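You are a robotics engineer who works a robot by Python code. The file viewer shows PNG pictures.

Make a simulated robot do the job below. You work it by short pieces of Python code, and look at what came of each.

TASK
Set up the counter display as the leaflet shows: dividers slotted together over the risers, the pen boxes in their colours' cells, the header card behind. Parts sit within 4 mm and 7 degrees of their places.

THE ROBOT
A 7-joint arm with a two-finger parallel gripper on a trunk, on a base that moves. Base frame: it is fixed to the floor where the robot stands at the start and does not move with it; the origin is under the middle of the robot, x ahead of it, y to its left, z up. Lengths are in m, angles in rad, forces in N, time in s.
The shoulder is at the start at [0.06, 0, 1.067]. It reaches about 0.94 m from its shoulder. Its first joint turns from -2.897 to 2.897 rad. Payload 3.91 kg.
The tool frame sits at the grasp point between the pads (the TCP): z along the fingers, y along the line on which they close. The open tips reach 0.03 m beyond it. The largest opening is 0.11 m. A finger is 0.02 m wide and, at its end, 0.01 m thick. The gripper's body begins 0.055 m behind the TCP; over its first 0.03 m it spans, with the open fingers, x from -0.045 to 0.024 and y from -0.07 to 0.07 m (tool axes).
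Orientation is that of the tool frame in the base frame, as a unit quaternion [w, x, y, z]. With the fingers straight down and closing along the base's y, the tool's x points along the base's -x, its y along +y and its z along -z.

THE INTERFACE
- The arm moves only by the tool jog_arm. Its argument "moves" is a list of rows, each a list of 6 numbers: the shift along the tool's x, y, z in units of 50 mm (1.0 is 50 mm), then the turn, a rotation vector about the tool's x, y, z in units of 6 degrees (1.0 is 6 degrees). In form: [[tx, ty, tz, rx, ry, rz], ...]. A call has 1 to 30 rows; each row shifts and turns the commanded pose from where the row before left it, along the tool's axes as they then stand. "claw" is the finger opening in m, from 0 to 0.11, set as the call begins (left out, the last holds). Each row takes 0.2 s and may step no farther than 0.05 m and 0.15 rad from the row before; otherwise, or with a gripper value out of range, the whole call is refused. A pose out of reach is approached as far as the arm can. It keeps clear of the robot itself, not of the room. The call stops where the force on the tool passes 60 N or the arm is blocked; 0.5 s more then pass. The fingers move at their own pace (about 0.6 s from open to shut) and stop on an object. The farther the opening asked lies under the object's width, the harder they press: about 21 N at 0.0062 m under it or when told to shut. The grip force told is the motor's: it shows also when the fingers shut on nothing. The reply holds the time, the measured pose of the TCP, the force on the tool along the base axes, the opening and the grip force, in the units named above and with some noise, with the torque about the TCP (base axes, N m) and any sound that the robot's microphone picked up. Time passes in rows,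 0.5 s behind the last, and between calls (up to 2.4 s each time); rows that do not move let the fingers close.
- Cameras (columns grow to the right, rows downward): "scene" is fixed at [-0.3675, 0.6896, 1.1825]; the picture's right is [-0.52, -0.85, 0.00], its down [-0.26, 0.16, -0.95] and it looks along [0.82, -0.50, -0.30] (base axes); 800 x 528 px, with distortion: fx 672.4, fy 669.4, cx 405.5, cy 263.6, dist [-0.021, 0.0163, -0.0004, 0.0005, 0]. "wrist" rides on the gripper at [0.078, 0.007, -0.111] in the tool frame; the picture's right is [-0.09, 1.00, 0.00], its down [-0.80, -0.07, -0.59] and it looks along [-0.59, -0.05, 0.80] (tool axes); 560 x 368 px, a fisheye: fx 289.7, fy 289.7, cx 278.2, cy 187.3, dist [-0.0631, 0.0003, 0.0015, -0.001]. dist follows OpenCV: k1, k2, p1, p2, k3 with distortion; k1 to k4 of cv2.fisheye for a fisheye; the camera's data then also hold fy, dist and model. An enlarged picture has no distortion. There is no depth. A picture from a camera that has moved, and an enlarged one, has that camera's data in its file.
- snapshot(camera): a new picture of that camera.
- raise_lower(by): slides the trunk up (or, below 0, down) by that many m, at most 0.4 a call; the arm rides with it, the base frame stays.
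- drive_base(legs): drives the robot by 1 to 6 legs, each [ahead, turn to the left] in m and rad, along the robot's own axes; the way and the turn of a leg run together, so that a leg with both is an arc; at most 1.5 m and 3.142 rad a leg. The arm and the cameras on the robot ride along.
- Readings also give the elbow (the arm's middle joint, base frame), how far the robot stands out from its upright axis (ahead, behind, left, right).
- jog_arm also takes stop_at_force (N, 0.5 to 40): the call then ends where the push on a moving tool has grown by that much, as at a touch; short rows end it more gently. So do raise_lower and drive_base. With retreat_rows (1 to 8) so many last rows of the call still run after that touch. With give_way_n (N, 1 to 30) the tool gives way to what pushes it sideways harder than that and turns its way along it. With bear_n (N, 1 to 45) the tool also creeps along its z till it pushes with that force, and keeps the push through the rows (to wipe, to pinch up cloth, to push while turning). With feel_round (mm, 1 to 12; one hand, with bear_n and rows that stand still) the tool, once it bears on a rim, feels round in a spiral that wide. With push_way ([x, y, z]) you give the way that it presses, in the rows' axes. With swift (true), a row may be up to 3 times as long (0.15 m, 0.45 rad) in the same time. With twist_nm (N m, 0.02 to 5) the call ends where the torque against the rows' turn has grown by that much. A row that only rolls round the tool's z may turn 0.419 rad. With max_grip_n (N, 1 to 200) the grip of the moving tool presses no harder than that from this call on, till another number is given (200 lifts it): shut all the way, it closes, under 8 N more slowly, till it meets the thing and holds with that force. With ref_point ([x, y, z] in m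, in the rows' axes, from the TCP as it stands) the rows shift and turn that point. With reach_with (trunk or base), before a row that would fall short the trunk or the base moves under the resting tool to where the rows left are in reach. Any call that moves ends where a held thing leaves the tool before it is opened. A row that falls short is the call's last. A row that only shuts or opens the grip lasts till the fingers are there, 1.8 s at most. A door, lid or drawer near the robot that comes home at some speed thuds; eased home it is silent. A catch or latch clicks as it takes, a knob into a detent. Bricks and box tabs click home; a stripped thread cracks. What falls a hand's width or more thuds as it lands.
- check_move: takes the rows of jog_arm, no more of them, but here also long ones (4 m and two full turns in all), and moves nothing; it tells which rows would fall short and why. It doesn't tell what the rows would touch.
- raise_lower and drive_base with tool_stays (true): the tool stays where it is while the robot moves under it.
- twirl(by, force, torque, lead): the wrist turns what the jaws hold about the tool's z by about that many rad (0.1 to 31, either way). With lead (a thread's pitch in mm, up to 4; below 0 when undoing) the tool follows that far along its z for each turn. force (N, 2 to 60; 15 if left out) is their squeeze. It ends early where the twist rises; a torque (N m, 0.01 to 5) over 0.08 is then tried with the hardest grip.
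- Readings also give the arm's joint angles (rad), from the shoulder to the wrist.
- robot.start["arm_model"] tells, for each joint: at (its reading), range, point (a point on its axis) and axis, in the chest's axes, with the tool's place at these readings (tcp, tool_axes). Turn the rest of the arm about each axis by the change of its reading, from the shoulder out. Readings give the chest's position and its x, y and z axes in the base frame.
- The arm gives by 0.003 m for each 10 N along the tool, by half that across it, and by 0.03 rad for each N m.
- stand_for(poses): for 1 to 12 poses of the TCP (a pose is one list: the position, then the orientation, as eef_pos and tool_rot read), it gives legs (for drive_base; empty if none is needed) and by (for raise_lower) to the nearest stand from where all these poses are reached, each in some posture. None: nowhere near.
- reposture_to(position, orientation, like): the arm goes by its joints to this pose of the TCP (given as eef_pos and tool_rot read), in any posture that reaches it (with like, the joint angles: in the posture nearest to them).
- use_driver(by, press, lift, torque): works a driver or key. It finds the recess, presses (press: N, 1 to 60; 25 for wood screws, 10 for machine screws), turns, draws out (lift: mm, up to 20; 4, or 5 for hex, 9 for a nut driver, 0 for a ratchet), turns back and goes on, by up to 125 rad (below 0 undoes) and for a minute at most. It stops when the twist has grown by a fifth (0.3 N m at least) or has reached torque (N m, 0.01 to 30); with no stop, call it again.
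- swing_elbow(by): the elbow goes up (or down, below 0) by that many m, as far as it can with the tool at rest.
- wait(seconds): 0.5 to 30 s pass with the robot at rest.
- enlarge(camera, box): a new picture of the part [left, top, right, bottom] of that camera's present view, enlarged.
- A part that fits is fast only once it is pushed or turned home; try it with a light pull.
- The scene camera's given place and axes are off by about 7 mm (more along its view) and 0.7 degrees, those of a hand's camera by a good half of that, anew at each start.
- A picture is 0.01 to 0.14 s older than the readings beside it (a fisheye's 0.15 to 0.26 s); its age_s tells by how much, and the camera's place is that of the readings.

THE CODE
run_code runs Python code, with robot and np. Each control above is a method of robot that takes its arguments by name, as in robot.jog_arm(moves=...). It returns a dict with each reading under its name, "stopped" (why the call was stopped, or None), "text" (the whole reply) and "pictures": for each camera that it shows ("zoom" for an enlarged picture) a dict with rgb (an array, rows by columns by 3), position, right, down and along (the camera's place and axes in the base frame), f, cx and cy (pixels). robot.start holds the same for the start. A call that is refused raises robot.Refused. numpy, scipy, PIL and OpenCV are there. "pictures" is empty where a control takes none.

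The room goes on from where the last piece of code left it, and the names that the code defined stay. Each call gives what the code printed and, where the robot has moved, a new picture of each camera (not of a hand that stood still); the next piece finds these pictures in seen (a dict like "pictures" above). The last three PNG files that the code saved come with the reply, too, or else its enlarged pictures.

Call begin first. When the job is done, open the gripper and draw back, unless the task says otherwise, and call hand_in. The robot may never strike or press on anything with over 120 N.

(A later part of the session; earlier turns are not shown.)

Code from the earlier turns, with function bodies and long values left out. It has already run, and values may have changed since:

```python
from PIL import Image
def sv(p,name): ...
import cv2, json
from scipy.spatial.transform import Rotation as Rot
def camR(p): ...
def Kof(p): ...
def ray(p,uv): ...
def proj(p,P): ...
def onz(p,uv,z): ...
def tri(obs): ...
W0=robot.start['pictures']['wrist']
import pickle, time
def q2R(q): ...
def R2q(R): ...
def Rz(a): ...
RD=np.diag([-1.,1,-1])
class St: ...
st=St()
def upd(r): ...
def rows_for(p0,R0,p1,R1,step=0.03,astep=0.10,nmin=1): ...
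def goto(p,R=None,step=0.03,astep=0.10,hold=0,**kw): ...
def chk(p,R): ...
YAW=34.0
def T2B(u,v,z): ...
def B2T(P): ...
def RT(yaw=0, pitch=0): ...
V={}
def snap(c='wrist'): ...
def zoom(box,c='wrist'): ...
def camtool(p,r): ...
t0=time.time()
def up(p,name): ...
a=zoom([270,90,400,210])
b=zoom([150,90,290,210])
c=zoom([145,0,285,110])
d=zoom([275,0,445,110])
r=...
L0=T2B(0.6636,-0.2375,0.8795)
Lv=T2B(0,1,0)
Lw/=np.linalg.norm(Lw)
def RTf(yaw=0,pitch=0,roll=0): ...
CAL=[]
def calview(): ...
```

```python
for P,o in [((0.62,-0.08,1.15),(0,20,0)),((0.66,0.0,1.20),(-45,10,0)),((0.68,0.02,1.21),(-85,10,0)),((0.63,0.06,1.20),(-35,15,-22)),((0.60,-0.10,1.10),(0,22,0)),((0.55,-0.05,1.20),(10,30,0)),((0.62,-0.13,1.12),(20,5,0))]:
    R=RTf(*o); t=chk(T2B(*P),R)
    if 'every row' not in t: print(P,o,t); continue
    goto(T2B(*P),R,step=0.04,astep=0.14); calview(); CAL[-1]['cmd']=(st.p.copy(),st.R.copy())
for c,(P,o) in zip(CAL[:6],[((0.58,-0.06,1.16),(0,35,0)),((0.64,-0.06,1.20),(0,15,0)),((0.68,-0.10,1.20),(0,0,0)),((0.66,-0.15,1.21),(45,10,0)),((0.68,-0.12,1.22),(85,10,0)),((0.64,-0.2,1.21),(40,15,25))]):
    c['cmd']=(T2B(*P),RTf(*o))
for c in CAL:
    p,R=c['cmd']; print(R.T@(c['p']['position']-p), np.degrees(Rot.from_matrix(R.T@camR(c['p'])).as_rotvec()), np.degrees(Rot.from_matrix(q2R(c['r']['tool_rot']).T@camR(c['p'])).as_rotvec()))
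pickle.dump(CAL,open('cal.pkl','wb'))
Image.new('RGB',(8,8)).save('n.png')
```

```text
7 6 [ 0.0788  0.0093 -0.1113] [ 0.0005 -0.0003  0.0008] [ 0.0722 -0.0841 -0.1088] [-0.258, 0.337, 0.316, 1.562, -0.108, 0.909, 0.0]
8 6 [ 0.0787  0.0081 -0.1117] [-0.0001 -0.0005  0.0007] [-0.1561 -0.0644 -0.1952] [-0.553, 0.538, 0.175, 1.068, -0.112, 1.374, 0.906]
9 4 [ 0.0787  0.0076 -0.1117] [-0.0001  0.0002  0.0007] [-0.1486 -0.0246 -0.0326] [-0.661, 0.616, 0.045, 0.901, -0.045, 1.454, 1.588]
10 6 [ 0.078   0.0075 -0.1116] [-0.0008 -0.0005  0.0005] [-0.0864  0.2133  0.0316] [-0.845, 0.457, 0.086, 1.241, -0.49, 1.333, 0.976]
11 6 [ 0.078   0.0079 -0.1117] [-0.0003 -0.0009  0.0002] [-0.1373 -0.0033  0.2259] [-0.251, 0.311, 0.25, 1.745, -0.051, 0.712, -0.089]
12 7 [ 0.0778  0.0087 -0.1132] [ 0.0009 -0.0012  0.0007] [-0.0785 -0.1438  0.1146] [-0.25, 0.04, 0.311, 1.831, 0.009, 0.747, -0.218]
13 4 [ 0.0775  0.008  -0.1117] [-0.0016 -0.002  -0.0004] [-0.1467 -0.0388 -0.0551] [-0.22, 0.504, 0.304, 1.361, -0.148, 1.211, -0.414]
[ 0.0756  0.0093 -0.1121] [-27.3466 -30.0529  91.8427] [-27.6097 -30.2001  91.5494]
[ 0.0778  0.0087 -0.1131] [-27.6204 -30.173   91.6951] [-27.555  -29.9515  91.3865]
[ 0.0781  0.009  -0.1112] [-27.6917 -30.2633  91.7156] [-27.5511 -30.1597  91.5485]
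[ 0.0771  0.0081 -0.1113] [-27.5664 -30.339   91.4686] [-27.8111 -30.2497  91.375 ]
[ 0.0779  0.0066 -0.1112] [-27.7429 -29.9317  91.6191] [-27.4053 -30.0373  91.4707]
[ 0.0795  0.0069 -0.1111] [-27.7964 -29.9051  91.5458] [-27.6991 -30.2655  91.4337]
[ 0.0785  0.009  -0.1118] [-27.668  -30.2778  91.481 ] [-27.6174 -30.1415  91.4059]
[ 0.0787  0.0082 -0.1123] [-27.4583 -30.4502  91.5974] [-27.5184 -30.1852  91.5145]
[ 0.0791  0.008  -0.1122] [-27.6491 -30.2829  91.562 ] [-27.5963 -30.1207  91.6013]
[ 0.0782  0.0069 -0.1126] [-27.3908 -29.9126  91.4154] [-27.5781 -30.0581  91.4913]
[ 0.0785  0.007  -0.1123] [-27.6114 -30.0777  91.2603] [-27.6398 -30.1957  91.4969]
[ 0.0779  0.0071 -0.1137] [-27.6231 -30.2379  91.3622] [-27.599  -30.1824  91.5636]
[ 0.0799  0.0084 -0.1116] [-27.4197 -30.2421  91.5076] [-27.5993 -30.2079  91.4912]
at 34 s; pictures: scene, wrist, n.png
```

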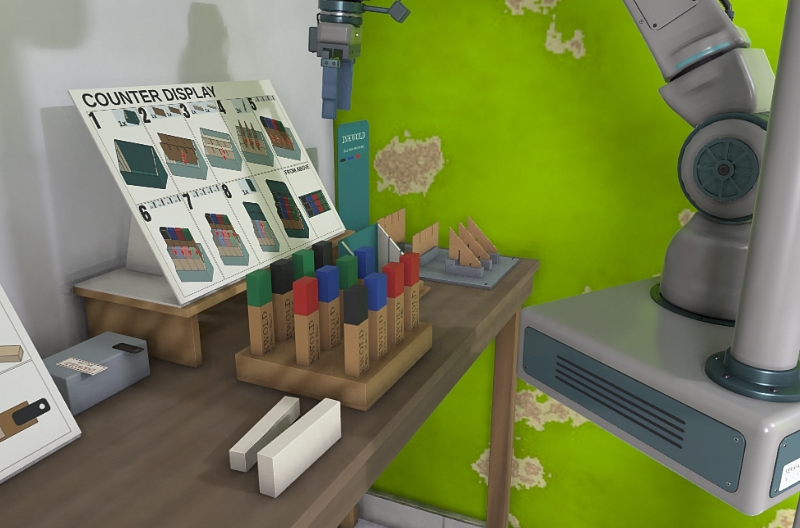

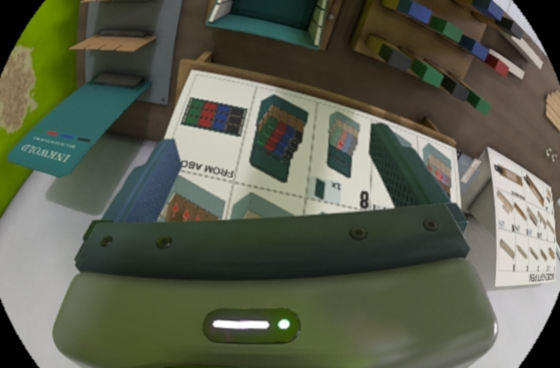

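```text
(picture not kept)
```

```python
from scipy.optimize import least_squares
from scipy.spatial import cKDTree
RES=0.0004; NW,NH=1150,850
def planeH(p,L0,Lv,Lw):
    M=np.stack([Lv*RES,-Lw*RES,L0-0.02*Lv+0.32*Lw-p['position']],1)
    return Kof(p)@camR(p).T@M
sift=cv2.SIFT_create(contrastThreshold=0.03)
def feats(c):
    K=[];D=[];O=[]
    for t in c['tiles']:
        H=planeH(t,L0,Lv,Lw)
        g=cv2.cvtColor(t['rgb'],cv2.COLOR_RGB2GRAY)
        im=cv2.warpPerspective(g,H,(NW,NH),flags=cv2.WARP_INVERSE_MAP|cv2.INTER_CUBIC)
        m=cv2.warpPerspective(np.full_like(g,255),H,(NW,NH),flags=cv2.WARP_INVERSE_MAP|cv2.INTER_NEAREST)
        m=cv2.erode(m,np.ones((21,21),np.uint8))
        k,d=sift.detectAndCompute(im,m)
        if not k: continue
        keep=[i for i,x in enumerate(k) if x.size<14]
        pts=np.array([k[i].pt for i in keep]); d=d[keep]
        uv=cv2.perspectiveTransform(pts.reshape(-1,1,2)-0.25,H).reshape(-1,2)
        n=(uv-[t['cx'],t['cy']])/t['f']
        K.append(pts);D.append(d);O.append(n)
    return np.vstack(K),np.vstack(D),np.vstack(O)
F=[feats(c) for c in CAL]; print([len(f[0]) for f in F])
bf=cv2.BFMatcher()
PAIRS=[]
for i in range(len(F)):
    for j in range(i+1,len(F)):
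        m=bf.knnMatch(F[i][1],F[j][1],k=2)
        g=[(a.queryIdx,a.trainIdx) for a,b in m if a.distance<0.8*b.distance and np.linalg.norm(F[i][0][a.queryIdx]-F[j][0][a.trainIdx])<50]
        if len(g)<20: continue
        g=np.array(g); H,inl=cv2.findHomography(F[i][0][g[:,0]],F[j][0][g[:,1]],cv2.RANSAC,1.0)
        g=g[inl.ravel()>0]
        if len(g)<20: continue
        if len(g)>80: g=g[np.random.permutation(len(g))[:80]]
        PAIRS.append((i,j,F[i][2][g[:,0]],F[j][2][g[:,1]]))
print(len(PAIRS),sum(len(p[2]) for p in PAIRS))
Ln=np.cross(Lv,Lw)
def resid(cams,pl):
    n=Rot.from_rotvec(pl[0]*Lv+pl[1]*Lw).apply(Ln); o=L0+0.2*Lv+0.15*Lw+pl[2]*Ln
    out=[]
    for i,j,a,b in PAIRS:
        X=[]
        for k,x in((i,a),(j,b)):
            d=np.c_[x,np.ones(len(x))]@cams[k][1].T
            X.append(cams[k][0]+d*(((o-cams[k][0])@n)/(d@n))[:,None])
        e=X[0]-X[1]; out.append(np.c_[e@Lv,e@Lw].ravel())
    return np.concatenate(out)*1000
CT=np.array([0.0782,0.0080,-0.1117]); CR=Rot.from_rotvec(np.radians([-27.6,-30.17,91.49])).as_matrix()
srcs={'cam':[(c['p']['position'],camR(c['p'])) for c in CAL],
 'eef':[(np.array(c['r']['eef_pos'])+q2R(c['r']['tool_rot'])@CT,q2R(c['r']['tool_rot'])@CR) for c in CAL],
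 'cmd':[(c['cmd'][0]+c['cmd'][1]@CT,c['cmd'][1]@CR) for c in CAL]}
SOL={}
for k,B in srcs.items():
    f=lambda x: resid([(p+R@x[:3],R@Rot.from_rotvec(x[3:6]).as_matrix()) for p,R in B],x[6:9])
    s=least_squares(f,np.zeros(9),loss='soft_l1',f_scale=0.5,x_scale=0.001)
    SOL[k]=s.x; print(k,s.x[:3]*1000,np.degrees(s.x[3:6]),s.x[6:],np.sqrt(np.mean(s.fun**2)))
```

```text
[1840, 1849, 2340, 1184, 1479, 2350, 1551, 1432, 1531, 2167, 1399, 2119, 735]
78 6240
cam [0.4547 5.3473 0.6178] [ 0.2229  0.6415 -0.7051] [-0.0025  0.0118  0.0059] 0.8997947228791409
eef [ 1.488   3.3176 -2.6954] [ 0.0659  0.1931 -0.0987] [0.0006 0.0032 0.0074] 0.7848773234563848
cmd [3.7419 2.6335 2.215 ] [-0.0314 -0.0543 -0.1578] [-0.0008  0.0009  0.0073] 1.1769135938550173
at 34 s; pictures: none, as the robot has not moved
```

```python
N=len(CAL)
def free_fit(B,sp=0.7,sr=0.12):
    def cams(x):
        d=x[9:].reshape(N,6)
        return [(p+R@(x[:3]+d[i,:3]),R@Rot.from_rotvec(d[i,3:]).as_matrix()@Rot.from_rotvec(x[3:6]).as_matrix()) for i,(p,R) in enumerate(B)]
    def f(x):
        d=x[9:].reshape(N,6)
        return np.r_[resid(cams(x),x[6:9])/0.3,(d[:,:3]*1000/sp).ravel(),(np.degrees(d[:,3:])/sr).ravel()]
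    s=least_squares(f,np.zeros(9+6*N),x_scale=0.001,loss='soft_l1',f_scale=2,max_nfev=25)
    d=s.x[9:].reshape(N,6)
    cov=np.linalg.inv(s.jac.T@s.jac); sd=np.sqrt(np.diag(cov))
    print('off',s.x[:3]*1000,np.degrees(s.x[3:6]),'sd',sd[:3]*1000,np.degrees(sd[3:6]),'rms',np.sqrt(np.mean(resid(cams(s.x),s.x[6:9])**2)))
    print(' pose rms',np.sqrt((d[:,:3]**2).mean(0))*1000,np.degrees(np.sqrt((d[:,3:]**2).mean(0))))
    return s.x,cams(s.x)
FF={}
for k,B in srcs.items():
    print(k); FF[k]=free_fit(B)
for k in srcs:
    d=FF[k][0][9:].reshape(N,6); print(k); print(np.c_[d[:,:3]*1000,np.degrees(d[:,3:])].round(2))
```

```text
cam
off [3.0263 2.3777 8.1124] [ 0.0837  0.1745 -0.2932] sd [0.5232 0.9187 2.1441] [0.0532 0.0974 0.0956] rms 0.09385705367289156
 pose rms [0.7981 1.0894 1.0047] [0.0405 0.0508 0.0492]
eef
off [2.0995 1.8888 8.062 ] [ 0.1279  0.2776 -0.4414] sd [0.5706 0.9431 2.2061] [0.0556 0.1008 0.101 ] rms 0.09420713912230765
 pose rms [0.6607 1.1949 0.7056] [0.0765 0.0625 0.0402]
cmd
off [2.5813 1.2684 9.7722] [ 0.0049  0.1083 -0.213 ] sd [0.5931 0.875  1.9792] [0.0576 0.1119 0.1115] rms 0.09372781126724226
 pose rms [0.9278 0.8362 0.8352] [0.1315 0.1278 0.1357]
cam
[[-1.49 -1.45 -0.77  0.04  0.06 -0.07]
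 [-0.41 -1.21  0.36 -0.06 -0.07  0.01]
 [-0.08 -0.18 -0.86 -0.03  0.07  0.01]
 [ 0.38 -0.2  -0.12  0.05  0.    0.07]
 [-0.68  0.51 -0.12 -0.03  0.04  0.03]
 [ 0.37  0.01  1.78 -0.05 -0.01 -0.03]
 [-0.23  0.23 -0.94 -0.01 -0.05  0.08]
 [-0.16  0.42  0.08  0.04  0.    0.03]
 [ 0.46  0.17  0.82  0.07 -0.02 -0.07]
 [ 0.06 -0.18  0.45 -0.   -0.04  0.01]
 [ 1.61  1.56 -0.73 -0.05 -0.08  0.04]
 [-0.84 -1.68  2.3   0.01  0.08 -0.06]
 [ 1.24  2.45 -0.94  0.01  0.   -0.05]]
eef
[[-0.28 -0.79  0.51  0.02  0.06  0.01]
 [-0.8  -0.7  -0.75  0.08  0.04 -0.1 ]
 [ 0.3  -0.61 -0.6   0.01 -0.03  0.02]
 [ 0.44  0.67  0.79 -0.12  0.1   0.03]
 [-1.46  0.64 -0.6   0.18  0.04 -0.02]
 [ 0.08 -1.99  0.24 -0.11  0.01 -0.01]
 [ 0.52 -0.54 -1.09 -0.01 -0.    0.  ]
 [-0.1   0.49  0.19  0.03 -0.11 -0.  ]
 [ 0.43  0.46  1.07  0.02 -0.06  0.02]
 [-0.5  -0.32  0.75  0.    0.01  0.01]
 [ 0.82  1.71 -0.68 -0.1  -0.08  0.06]
 [-0.64 -0.64  0.73  0.01  0.08  0.03]
 [ 0.86  2.84 -0.56 -0.01 -0.06 -0.06]]
cmd
[[-0.28  0.01  0.21  0.25 -0.09  0.12]
 [ 0.08 -0.46 -0.39 -0.09 -0.09  0.16]
 [ 0.76 -0.37 -0.14 -0.15  0.04  0.2 ]
 [ 0.93 -0.11  0.81 -0.03 -0.15 -0.05]
 [-1.29  0.04  0.27  0.13  0.17  0.1 ]
 [-1.06 -1.95  0.93 -0.    0.25 -0.02]
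 [ 0.55 -0.3  -1.18 -0.14 -0.04  0.03]
 [-0.2   0.72 -0.1  -0.05 -0.19  0.07]
 [ 0.59  0.58  0.58  0.03  0.04  0.03]
 [-0.84  0.05  0.26  0.28  0.06 -0.1 ]
 [ 0.53  1.48 -1.3  -0.05  0.08 -0.21]
 [-1.76 -0.91  0.97 -0.08  0.1  -0.24]
 [ 1.45  0.99 -1.69  0.04 -0.15 -0.15]]
at 34 s; pictures: none, as the robot has not moved
```

```python
def resid(cams,pl):
    n=Rot.from_rotvec(pl[0]*Lv+pl[1]*Lw).apply(Ln); o=L0+0.2*Lv+0.15*Lw+pl[2]*Ln
    out=[]
    for i,j,a,b in PAIRS:
        for k,x,l,y in((i,a[:40],j,b[:40]),(j,b[40:],i,a[40:])):
            if len(x)==0: continue
            d=np.c_[x,np.ones(len(x))]@cams[k][1].T
            X=cams[k][0]+d*(((o-cams[k][0])@n)/(d@n))[:,None]
            c=(X-cams[l][0])@cams[l][1]
            out.append((c[:,:2]/c[:,2:]-y).ravel())
    return np.concatenate(out)*300
for k,B in srcs.items():
    print(k); FF[k]=free_fit(B)
for k in srcs:
    d=FF[k][0][9:].reshape(N,6); print(k); print(np.c_[d[:,:3]*1000,np.degrees(d[:,3:])].round(2))
```

```text
cam
off [ 2.5521  4.2629 -1.2563] [ 0.0982  0.2124 -0.3338] sd [0.5262 0.8125 1.6669] [0.0526 0.098  0.0984] rms 0.08133454106459033
 pose rms [0.54   0.6215 0.5279] [0.038  0.0523 0.0479]
eef
off [ 1.4561  4.0974 -1.3804] [ 0.1297  0.3444 -0.5067] sd [0.5268 0.8011 1.5731] [0.0554 0.0963 0.0937] rms 0.07990573041948414
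 pose rms [0.3056 0.4907 0.4803] [0.0742 0.0695 0.0443]
cmd
off [2.0507 2.9427 1.3639] [ 0.0041  0.1658 -0.2703] sd [0.5464 0.8387 1.7555] [0.0573 0.105  0.1029] rms 0.0799478013493208
 pose rms [0.6149 0.5404 0.3738] [0.1311 0.1307 0.1331]
cam
[[-1.24 -0.72 -0.77  0.05  0.08 -0.06]
 [-0.06 -0.64  0.51 -0.07 -0.07  0.01]
 [-0.76 -0.03 -0.33 -0.03  0.05 -0.  ]
 [-0.31 -0.47 -0.61  0.05  0.    0.08]
 [ 0.08  1.01 -0.36 -0.03  0.05  0.03]
 [ 0.33  1.4   0.82 -0.03 -0.   -0.01]
 [-0.48 -0.06 -0.21  0.   -0.05  0.08]
 [ 0.4   0.26 -0.06  0.04 -0.02  0.01]
 [ 0.1   0.01  0.47  0.05 -0.02 -0.08]
 [ 0.43  0.53 -0.53 -0.01 -0.03  0.  ]
 [ 0.69 -0.02  0.28 -0.04 -0.08  0.05]
 [-0.07 -0.72  0.92  0.01  0.1  -0.05]
 [ 0.64 -0.15 -0.02  0.01 -0.01 -0.05]]
eef
[[-0.   -0.13  0.71  0.02  0.08  0.03]
 [-0.37 -0.2  -0.55  0.08  0.04 -0.1 ]
 [-0.22 -0.65 -0.11  0.   -0.06  0.  ]
 [-0.19  0.3   0.37 -0.12  0.09  0.03]
 [-0.63  1.07 -0.73  0.19  0.04 -0.02]
 [ 0.2  -0.61 -0.46 -0.08  0.02  0.01]
 [ 0.35 -0.91 -0.29 -0.   -0.    0.  ]
 [ 0.48  0.18  0.06  0.03 -0.12 -0.01]
 [ 0.14  0.17  0.79  0.02 -0.06  0.01]
 [-0.23  0.24 -0.09 -0.01  0.02  0.02]
 [-0.01  0.12  0.47 -0.09 -0.08  0.06]
 [ 0.1   0.17 -0.49 -0.01  0.09  0.04]
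 [ 0.36  0.22  0.36 -0.01 -0.08 -0.08]]
cmd
[[-0.    0.62  0.39  0.25 -0.08  0.14]
 [ 0.48  0.07 -0.13 -0.1  -0.09  0.16]
 [ 0.28 -0.22  0.42 -0.16  0.02  0.19]
 [ 0.32 -0.28  0.51 -0.03 -0.15 -0.06]
 [-0.66  0.55  0.22  0.14  0.16  0.09]
 [-1.17 -0.62  0.27  0.02  0.25 -0.01]
 [ 0.41 -0.59 -0.38 -0.14 -0.04  0.03]
 [ 0.4   0.52 -0.15 -0.05 -0.19  0.06]
 [ 0.37  0.36  0.33  0.03  0.05  0.03]
 [-0.42  0.65 -0.53  0.26  0.07 -0.09]
 [-0.24  0.07 -0.17 -0.05  0.08 -0.21]
 [-1.04 -0.15 -0.14 -0.09  0.12 -0.23]
 [ 0.96 -1.18 -0.69  0.05 -0.17 -0.16]]
at 34 s; pictures: none, as the robot has not moved
```

```python
goto(T2B(0.50,-0.16,1.12),RT())
FG=[]
def claw(w,n=4,**kw):
    return upd(robot.jog_arm(moves=[[0.]*6]*n,claw=w,**kw))
def nomcam(p):
    # same picture, camera pose in tool frame
    q=dict(p); q['position']=CT.copy(); q['right'],q['down'],q['along']=CR.T; return q
for w in (0.11,0.06,0.02,0.0):
    r=claw(w,5); p=snap(); g=r['finger_gap']; print(g,r['gripper_force'])
    zs=[]
    for s in (-1,1):
        uv=proj(nomcam(p),[0,s*g/2,0.015]); zs.append(nomcam(zoom([uv[0]-45,uv[1]-45,uv[0]+45,uv[1]+45])))
    FG.append((g,zs))
Image.fromarray(np.vstack([np.hstack([z['rgb'] for z in FG[i][1]]) for i in (0,1)])).save('f1.png')
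Image.fromarray(np.vstack([np.hstack([z['rgb'] for z in FG[i][1]]) for i in (2,3)])).save('f2.png')
```

```text
0.1101 0.1
0.0594 0.1
0.0198 0.0
0.0 17.1
at 41 s; pictures: scene, wrist, f1.png, f2.png
```

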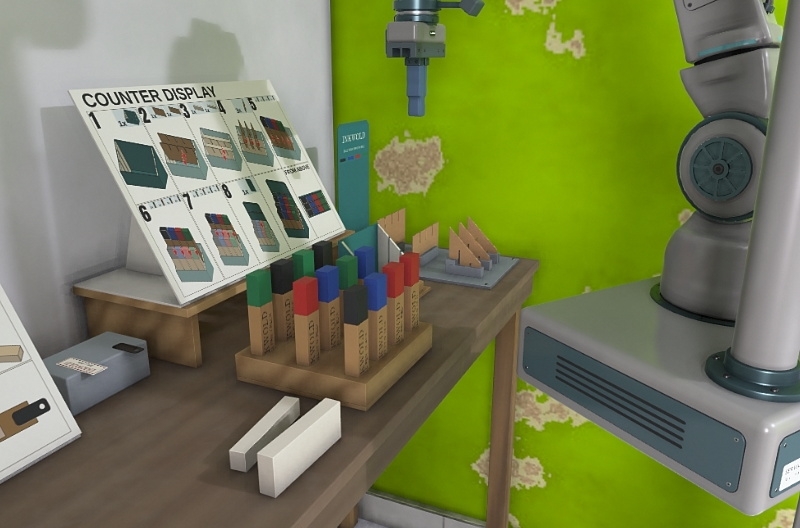

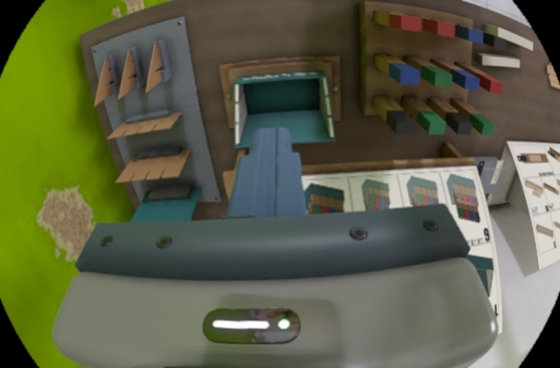

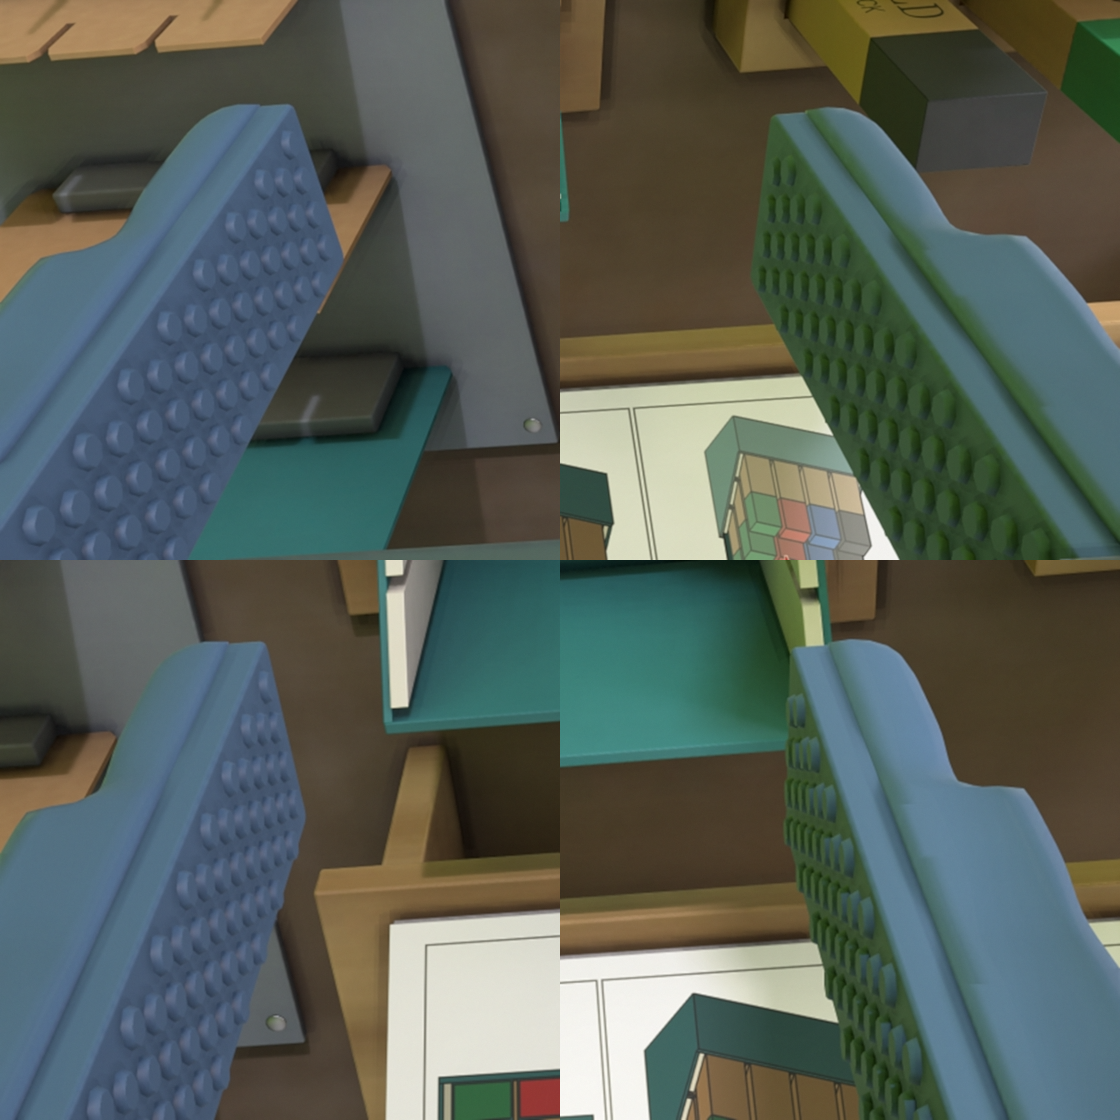

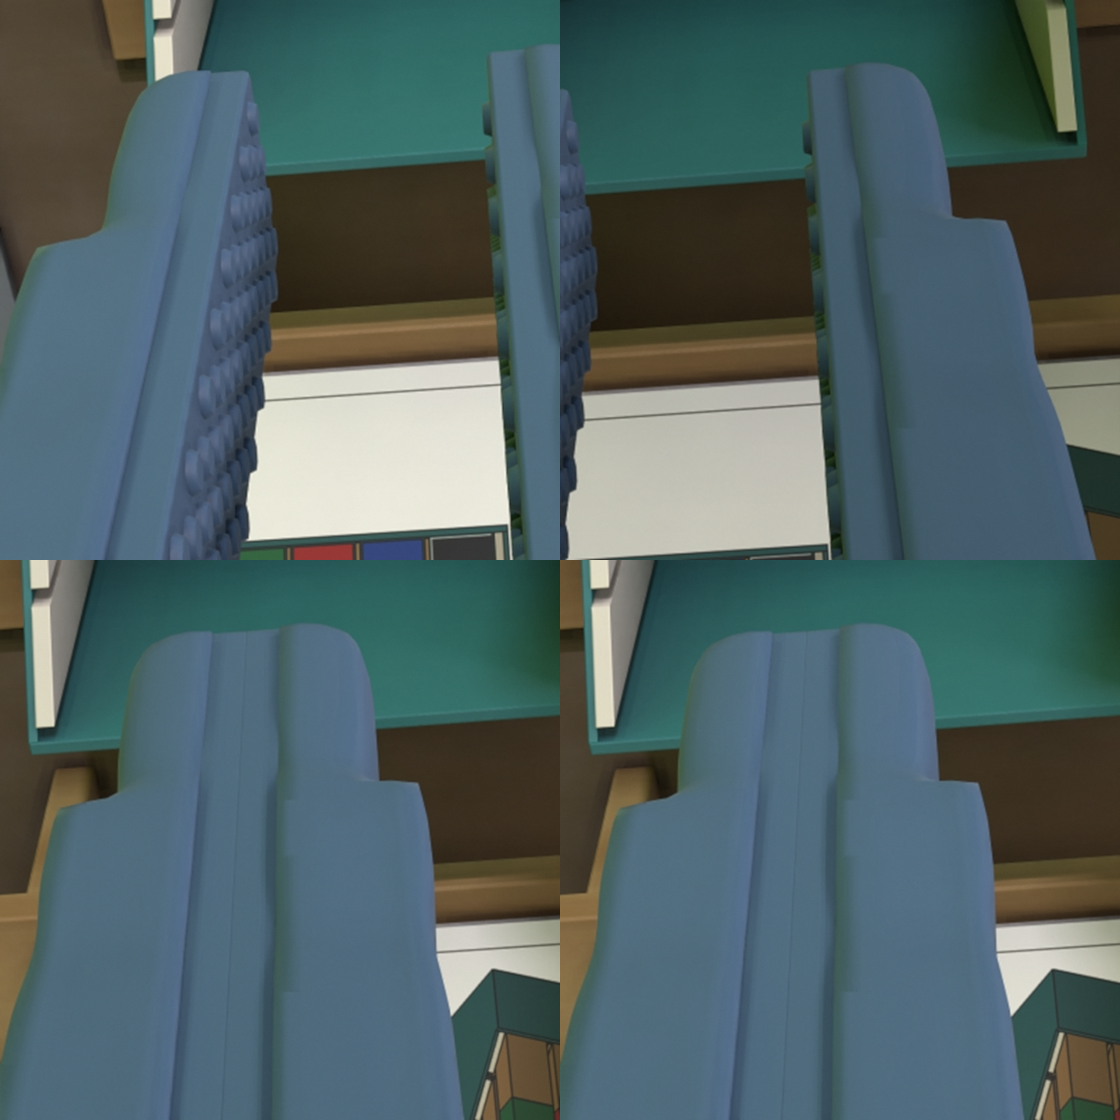

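```python
FO=[(0,0,(293,105),1,-1),(0,0,(343,258),-1,-1),(0,1,(212,114),1,1),(0,1,(192,283),-1,1),(1,0,(265,82),1,-1),(1,0,(305,262),-1,-1),(1,1,(232,86),1,1),
    (2,0,(249,71),1,-1),(2,1,(248,70),1,1),(2,0,(490,51),1,1),(3,0,(247,71),1,0)]
FL=[(3,0,(223,559),0),(2,1,(275,559),1),(1,1,(402,559),1)]
def withpose(p,pos,R):
    q=dict(p); q['position']=pos; q['right'],q['down'],q['along']=R.T; return q
def fres(x,hw=0.01,tz=0.03):
    pos=CT+CR@x[:3]; R=CR@Rot.from_rotvec(x[3:6]).as_matrix(); o=[]
    for i,j,uv,sx,sy in FO:
        g,zs=FG[i]; o+=list(proj(withpose(zs[j],pos,R),[sx*hw,sy*g/2,tz])-uv)
    for i,j,uv,sy in FL[:1]:
        g,zs=FG[i]; q=withpose(zs[j],pos,R); a=proj(q,[hw,sy*g/2,tz]); b=proj(q,[hw,sy*g/2,-0.02]); n=(b-a)/np.linalg.norm(b-a)
        o.append(n[0]*(uv[1]-a[1])-n[1]*(uv[0]-a[0]))
    return np.array(o)
s=least_squares(fres,np.zeros(6),x_scale=0.001); print(s.x[:3]*1000,np.degrees(s.x[3:]),s.fun.round(1))
s=least_squares(lambda x:fres(x,x[6]),np.r_[np.zeros(6),0.01],x_scale=0.001); print(s.x[:3]*1000,np.degrees(s.x[3:6]),s.x[6],s.fun.round(1))
# mean of three sources
def meanpose(Ps,wp,wr):
    p=sum(w*a[0] for w,a in zip(wp,Ps))/sum(wp); R=Rot.from_matrix(np.array([a[1] for a in Ps])).mean(weights=wr).as_matrix(); return p,R
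# nominal mount re-estimated
CT0=np.mean([camtool(c['p'],c['r'])[0] for c in CAL],0); print(CT0, np.mean([c['cmd'][1].T@(c['p']['position']-c['cmd'][0]) for c in CAL],0))
Bm=[meanpose([srcs[k][i] for k in ('cam','eef','cmd')],(1,1.3,0.8),(3,1.5,0.3)) for i in range(N)]
xm,cm=free_fit(Bm,0.35,0.045)
```

```text
[ 1.5141 -2.7561  3.6253] [-1.8427  0.2856 -0.3833] [-5.3 -2.6  1.4  4.   5.3  0.8  0.9  0.9  3.  -2.6  6.7 -0.4 -3.2  1.7  5.2 -2.3 -6.6  0.5 -8.3  1.1  0.1 -0.5  1.4]
[1.3314 5.2228 4.9285] [ 1.0525  0.3582 -0.4171] 0.009599669951958257 [-3.9 -1.8 -2.1  3.4  3.7  0.9  2.5 -1.6  4.5 -1.9  4.7 -1.6 -3.5  1.9  6.5 -1.7 -5.9  0.9 -7.6  1.5  1.1 -0.   0.5]
[ 0.0782  0.0082 -0.1117] [ 0.0782  0.0079 -0.112 ]
off [ 1.9903  3.7924 -0.6069] [ 0.095   0.251  -0.3947] sd [0.2596 0.4114 0.8191] [0.0224 0.0423 0.0428] rms 0.0800712962919031
 pose rms [0.2605 0.3538 0.2417] [0.031  0.0442 0.0326]
at 41 s; pictures: none, as the robot has not moved
```

```python
def fres(x,hw=0.01,tz=0.03,dl=0):
    pos=CT+CR@x[:3]; R=CR@Rot.from_rotvec(x[3:6]).as_matrix(); o=[]
    for i,j,uv,sx,sy in FO:
        g,zs=FG[i]; g=[0.11,0.0597,0.0199,0][i]; o+=list(proj(withpose(zs[j],pos,R),[sx*hw,sy*(g/2+dl),tz])-uv)
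    for i,j,uv,sy in FL[:1]:
        g,zs=FG[i]; q=withpose(zs[j],pos,R); a=proj(q,[hw,sy*g/2,tz]); b=proj(q,[hw,sy*g/2,-0.02]); n=(b-a)/np.linalg.norm(b-a)
        o.append(n[0]*(uv[1]-a[1])-n[1]*(uv[0]-a[0]))
    return np.array(o)
sdp=np.r_[np.array([0.26,0.41,0.82])/1000,np.radians([0.022,0.042,0.043])]*1.3
print(fres(xm[:6]).round(1))
for free_tz in (0,1):
    s=least_squares(lambda x:np.r_[fres(x,x[6],0.03+x[8]*free_tz,x[7])/1.5,(x[:6]-xm[:6])/sdp],np.r_[xm[:6],0.01,0,0],x_scale=0.001)
    print(s.x[:3]*1000,np.degrees(s.x[3:6]),s.x[6:]*1000,s.fun.round(1))
    if not free_tz: XC=s.x[:6].copy()
```

```text
[ 10.1  -6.7  12.4  -1.4 -16.2  -1.9 -16.6  -4.    9.5  -6.8  10.5  -6.3 -15.3  -1.9   5.9  -6.5 -12.5  -3.5 -14.2  -2.9  -2.5  -4.6  -5.8]
[1.6973 3.1358 1.2613] [ 0.101   0.2492 -0.3759] [9.8488 0.8327 0.    ] [-0.7 -1.1  1.3  1.8  0.3  0.6 -0.7 -1.3 -0.1 -0.8  1.  -1.2  0.2  1.1 -1.2 -0.6  0.7  0.3 -0.4  0.7  0.3  0.1 -0.5 -0.9 -1.2  1.8  0.2 -0.   0.3]
[1.6926 4.0523 0.1629] [ 0.094   0.2485 -0.3774] [ 9.8414  0.7868 -1.6488] [-0.9 -1.   1.1  1.9  0.6  0.6 -0.5 -1.2 -0.1 -0.8  1.  -1.1  0.2  1.1 -1.  -0.6  0.5  0.3 -0.6  0.8  0.3  0.1 -0.5 -0.9  0.5  0.7 -0.  -0.   0.3]
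at 41 s; pictures: none, as the robot has not moved
```

```python
MT=CT+CR@XC[:3]; MR=CR@Rot.from_rotvec(XC[3:6]).as_matrix()   # true camera in tool frame
print(MT)
TB=Rz(YAW)
def toolpose_est(r,p):
    Rc=camR(p); U,_,Vt=np.linalg.svd(Rc); Rc=U@Vt
    cands=[(p['position'],Rc),(np.array(r['eef_pos'])+q2R(r['tool_rot'])@CT,q2R(r['tool_rot'])@CR)]
    wp=[1,1.3];wr=[3,1.5]
    c=(st.p+st.R@CT,st.R@CR)
    if np.linalg.norm(c[0]-cands[1][0])<0.003: cands.append(c); wp.append(0.8); wr.append(0.3)
    pc,Rc=meanpose(cands,wp,wr); Rt=Rc@CR.T
    return pc-Rt@CT,Rt
class View:
    # all in table frame
    def __init__(s,settle=0.5):
        if settle: upd(robot.wait(seconds=settle))
        s.r={k:v for k,v in st.r.items() if k!='pictures'}; s.p=snap(); tp,tR=toolpose_est(st.r,s.p)
        s.tp=TB.T@tp; s.tR=TB.T@tR; s.z=[]; s.cmd=(TB.T@st.p,TB.T@st.R)
    def cam(s,p=None): return withpose(s.p if p is None else p,s.tp+s.tR@MT,s.tR@MR)
    def tcam(s,p=None): return withpose(s.p if p is None else p,MT,MR)
    def Z(s,i): return s.cam(s.z[i])
    def zoom(s,P,m=6,tool=False):
        uv=proj(s.tcam() if tool else s.cam(),P).reshape(-1,2); lo=uv.min(0)-m; hi=uv.max(0)+m
        lo=np.maximum(lo,0); hi=np.minimum(hi,[560,368])
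        s.z.append(zoom([*np.floor(lo),*np.ceil(hi)])); return s.z[-1]
def box8(u,v,z): return np.array([[a,b,c] for a in u for b in v for c in z])
def go(u,v,z,yaw=0,pitch=0,roll=0,**kw):
    kw.setdefault('step',0.04); kw.setdefault('astep',0.14)
    return goto(T2B(u,v,z),RTf(yaw,pitch,roll),**kw)
def mosaic(ims,name,nc=2):
    ims=[i['rgb'] if isinstance(i,dict) else i for i in ims]
    while len(ims)%nc: ims.append(np.zeros_like(ims[0]))
    Image.fromarray(np.vstack([np.hstack(ims[i:i+nc]) for i in range(0,len(ims),nc)])).save(name)
claw(0.11)
TV=[]
for a in [(0.565,-0.16,1.0,0,0),(0.585,-0.16,1.0,0,-15),(0.55,-0.16,1.0,0,22)]:
    go(*a); v=View(); TV.append(v)
    v.zoom(box8((0.505,0.605),(-0.232,-0.16),(0.80,0.90))); v.zoom(box8((0.505,0.605),(-0.16,-0.085),(0.80,0.90)))
    mosaic(v.z,'t%d.png'%len(TV)); print(v.tp,[z['f'] for z in v.z])
```

```text
[ 0.0748  0.0094 -0.1126]
[ 0.5646 -0.1603  0.9997] [842.2, 878.3]
[ 0.5846 -0.1604  1.    ] [928.5, 951.9]
[ 0.5497 -0.1606  1.0008] [842.2, 927.0]
at 48 s; pictures: scene, wrist, t1.png, t2.png, t3.png
```

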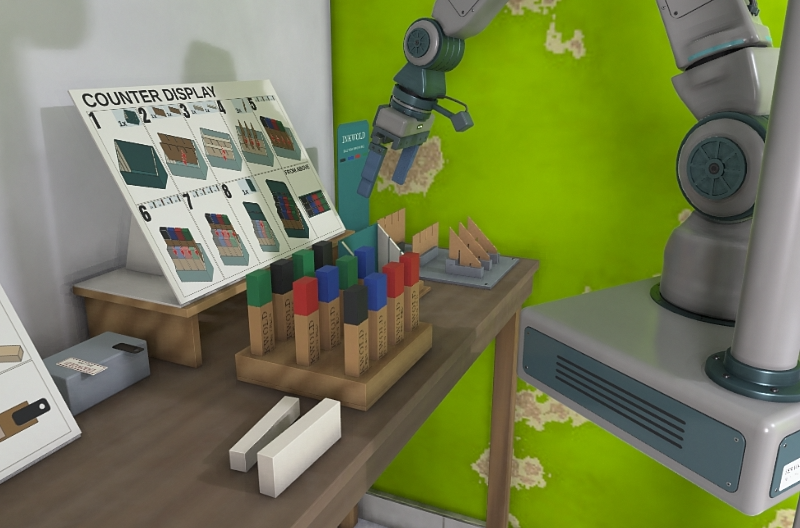

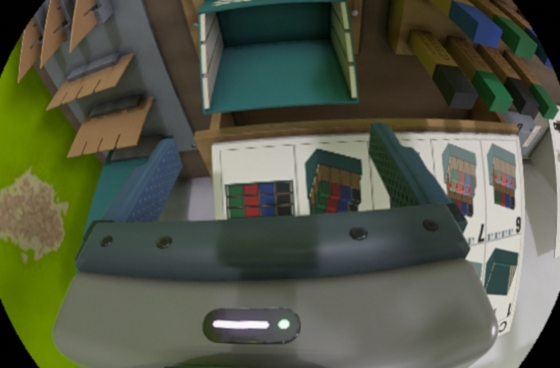

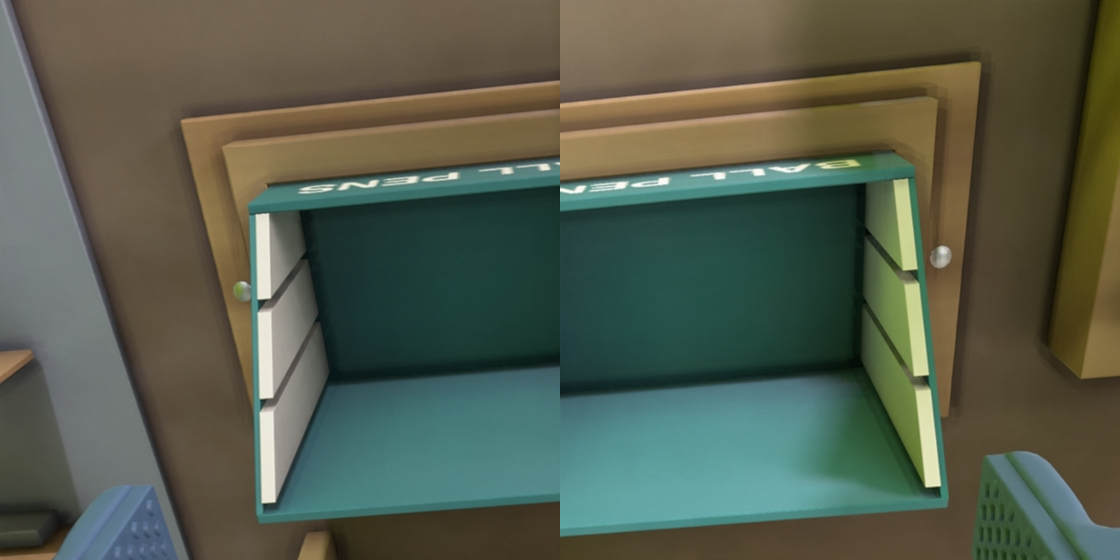

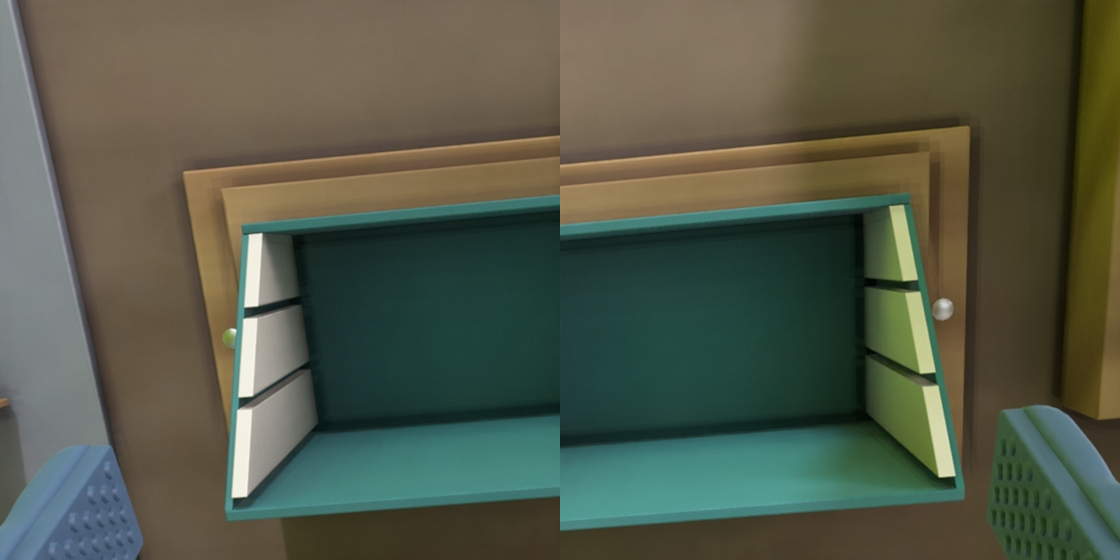

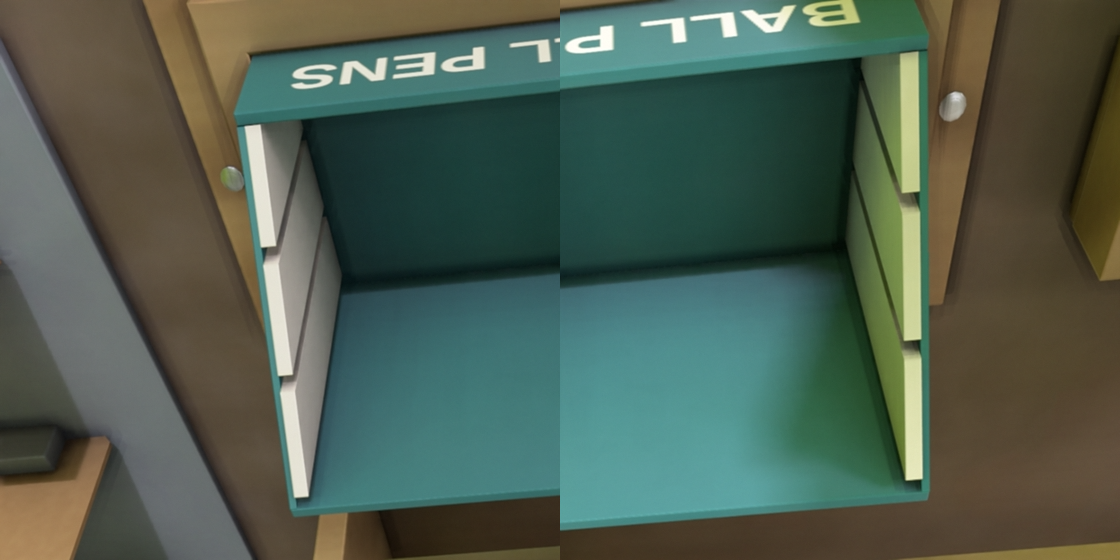

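```python
def lin(vv): return [[0.51,vv,0.835],[0.60,vv,0.90],[0.51,vv,0.85],[0.60,vv,0.885]]
v=TV[-1]; v.zoom(lin(-0.225)); v.zoom(lin(-0.095))
ims=[]
for a in [(0.555,-0.15,1.02,80,10),(0.555,-0.17,1.02,-80,10)]:
    goto(T2B(*a[:3]),RT(a[3],a[4]),step=0.04,astep=0.14); v=View(); TV.append(v)
    v.zoom(lin(-0.225),10); v.zoom(lin(-0.095),10); ims+=v.z
mosaic(ims,'t4.png'); mosaic(TV[2].z[2:],'t5.png')
```

```text
at 56 s; pictures: scene, wrist, t4.png, t5.png
```

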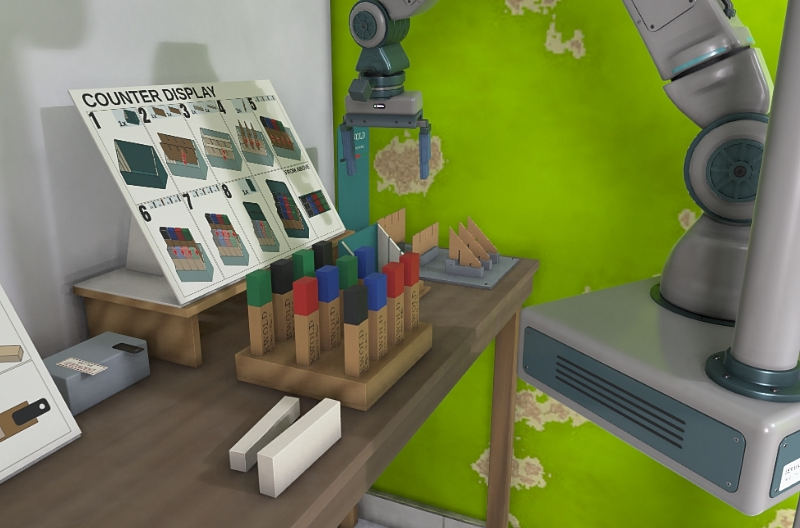

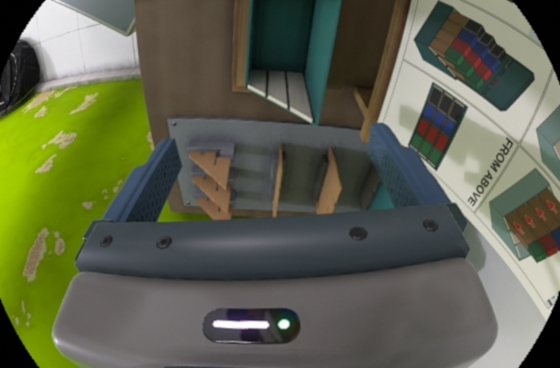

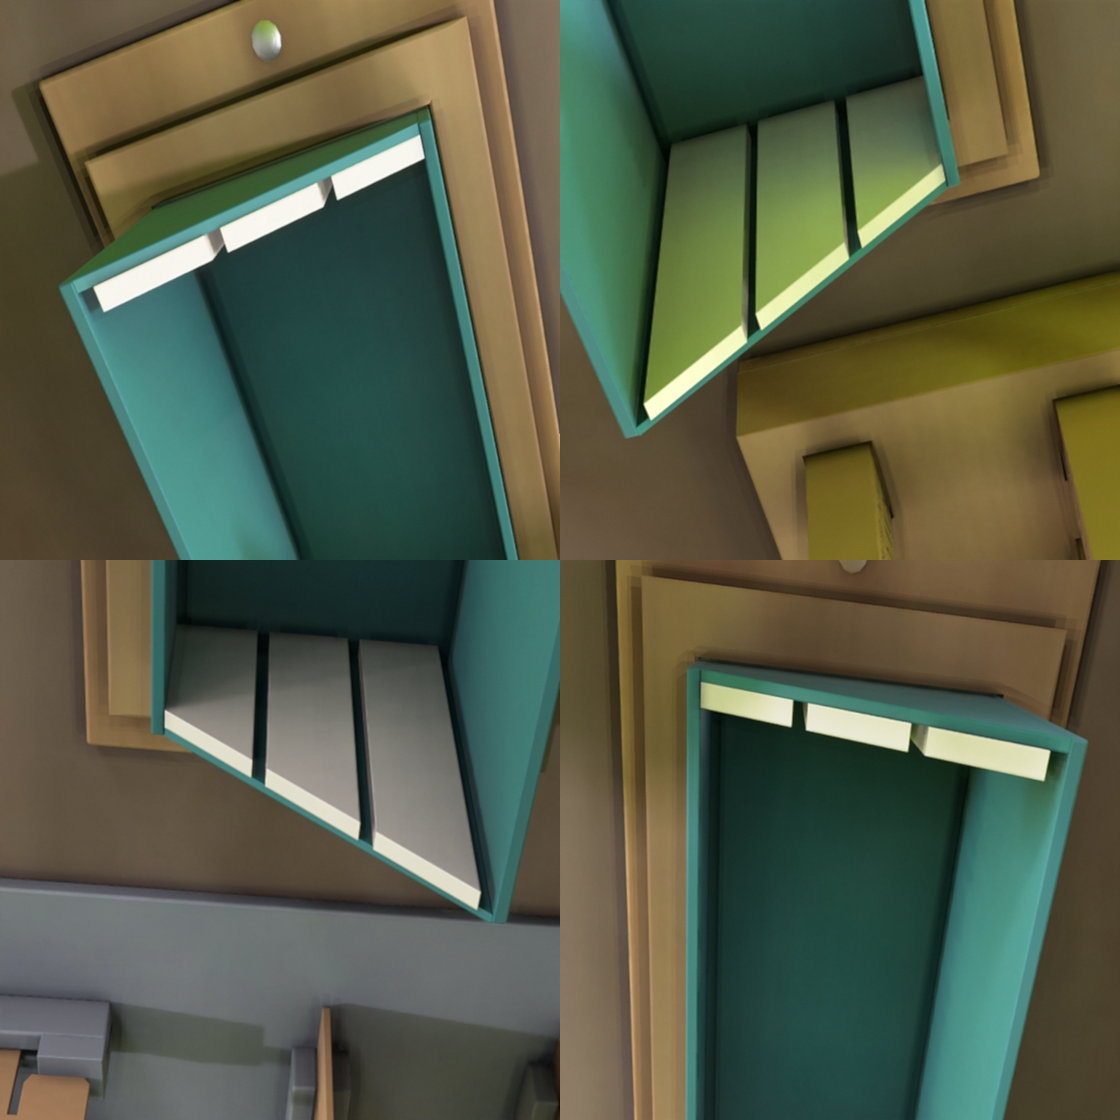

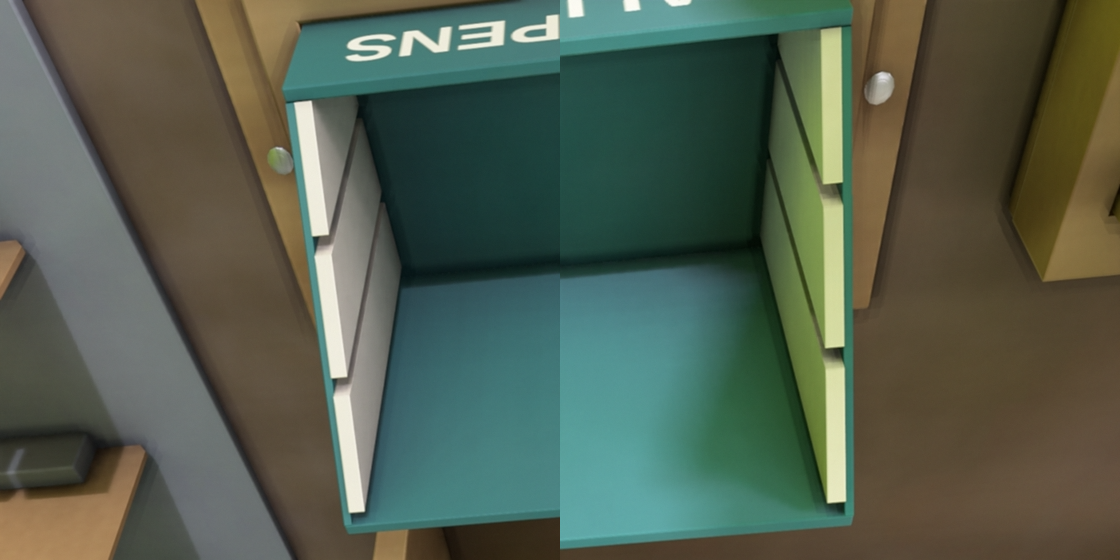

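```python
T=lambda k,i:TV[k].Z(i)
P={
'frontR':[(T(0,0),(249,207)),(T(1,0),(242,226)),(T(2,0),(235,115)),(T(3,0),(431,108)),(T(4,0),(152,174))],
'backR':[(T(0,0),(257,522)),(T(1,0),(226,520)),(T(2,0),(292,516)),(T(3,0),(59,287)),(T(4,0),(505,363))],
'frontL':[(T(0,1),(355,166)),(T(1,1),(349,194)),(T(2,1),(369,37)),(T(3,1),(399,182)),(T(4,1),(127,108))],
'backL':[(T(0,1),(387,507)),(T(1,1),(404,499)),(T(2,1),(368,499)),(T(3,1),(66,437)),(T(4,1),(528,181))],
'R1a':[(T(0,0),(271,299)),(T(1,0),(258,306)),(T(2,0),(275,246)),(T(3,0),(336,201))],
'R1b':[(T(0,0),(272,309)),(T(1,0),(257,318)),(T(3,0),(324,208))],
'R2a':[(T(0,0),(273,398)),(T(1,0),(253,396)),(T(2,0),(293,375)),(T(3,0),(228,252))],
'R2b':[(T(0,0),(274,409)),(T(1,0),(252,408)),(T(3,0),(214,259))],
'R3':[(T(0,0),(275,503)),(T(1,0),(247,497)),(T(2,0),(309,497)),(T(3,0),(103,311))],
'L1a':[(T(0,1),(341,270)),(T(1,1),(343,281)),(T(2,1),(342,192)),(T(4,1),(232,167))],
'L1b':[(T(0,1),(343,282)),(T(1,1),(345,291)),(T(4,1),(244,170))],
'L2a':[(T(0,1),(352,377)),(T(1,1),(359,374)),(T(2,1),(344,341)),(T(4,1),(349,191))],
'L2b':[(T(0,1),(353,388)),(T(1,1),(363,387)),(T(4,1),(365,195))],
'L3':[(T(0,1),(364,487)),(T(1,1),(379,477)),(T(2,1),(346,480)),(T(4,1),(485,221))],
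'floorRb':[(T(0,0),(328,378)),(T(1,0),(317,423)),(T(2,0),(342,281)),(T(4,0),(440,86))],
'floorLb':[(T(0,1),(301,358)),(T(1,1),(306,412)),(T(2,1),(286,243)),(T(3,1),(111,145))],
'baseR':[(T(0,0),(181,119)),(T(1,0),(183,171))],
}
for k,o in P.items():
    X,e=tri(o); print(k,X,e)
```

```text
frontR [ 0.5299 -0.2231  0.8314] [0.9, 0.5, 0.6, 1.2, 1.1]
backR [ 0.6016 -0.2223  0.8978] [0.3, 0.1, 0.4, 0.7, 0.9]
frontL [ 0.5289 -0.0904  0.8326] [0.4, 0.2, 0.5, 0.8, 1.1]
backL [ 0.6012 -0.0898  0.8975] [0.4, 0.2, 0.2, 0.6, 0.7]
R1a [ 0.5523 -0.2167  0.8522] [0.1, 0.4, 0.5, 0.5]
R1b [ 0.5551 -0.2165  0.8542] [0.4, 0.3, 0.4]
R2a [ 0.5742 -0.2165  0.8743] [0.0, 0.4, 0.2, 0.2]
R2b [ 0.577  -0.2165  0.876 ] [0.1, 0.2, 0.3]
R3 [ 0.5966 -0.2165  0.8965] [0.1, 0.4, 0.1, 0.2]
L1a [ 0.551  -0.0961  0.8527] [0.3, 0.3, 0.2, 0.5]
L1b [ 0.5534 -0.0961  0.8558] [0.3, 0.3, 0.5]
L2a [ 0.5731 -0.096   0.8748] [0.4, 0.1, 0.2, 0.7]
L2b [ 0.5759 -0.0958  0.8766] [0.4, 0.5, 0.4]
L3 [ 0.5951 -0.0959  0.8971] [0.3, 0.2, 0.3, 0.6]
floorRb [ 0.5962 -0.2158  0.7916] [1.3, 0.4, 0.3, 1.3]
floorLb [ 0.5958 -0.0957  0.7887] [0.5, 0.3, 0.5, 0.5]
baseR [ 0.5096 -0.2514  0.7829] [0.1, 0.1]
at 56 s; pictures: none, as the robot has not moved
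```

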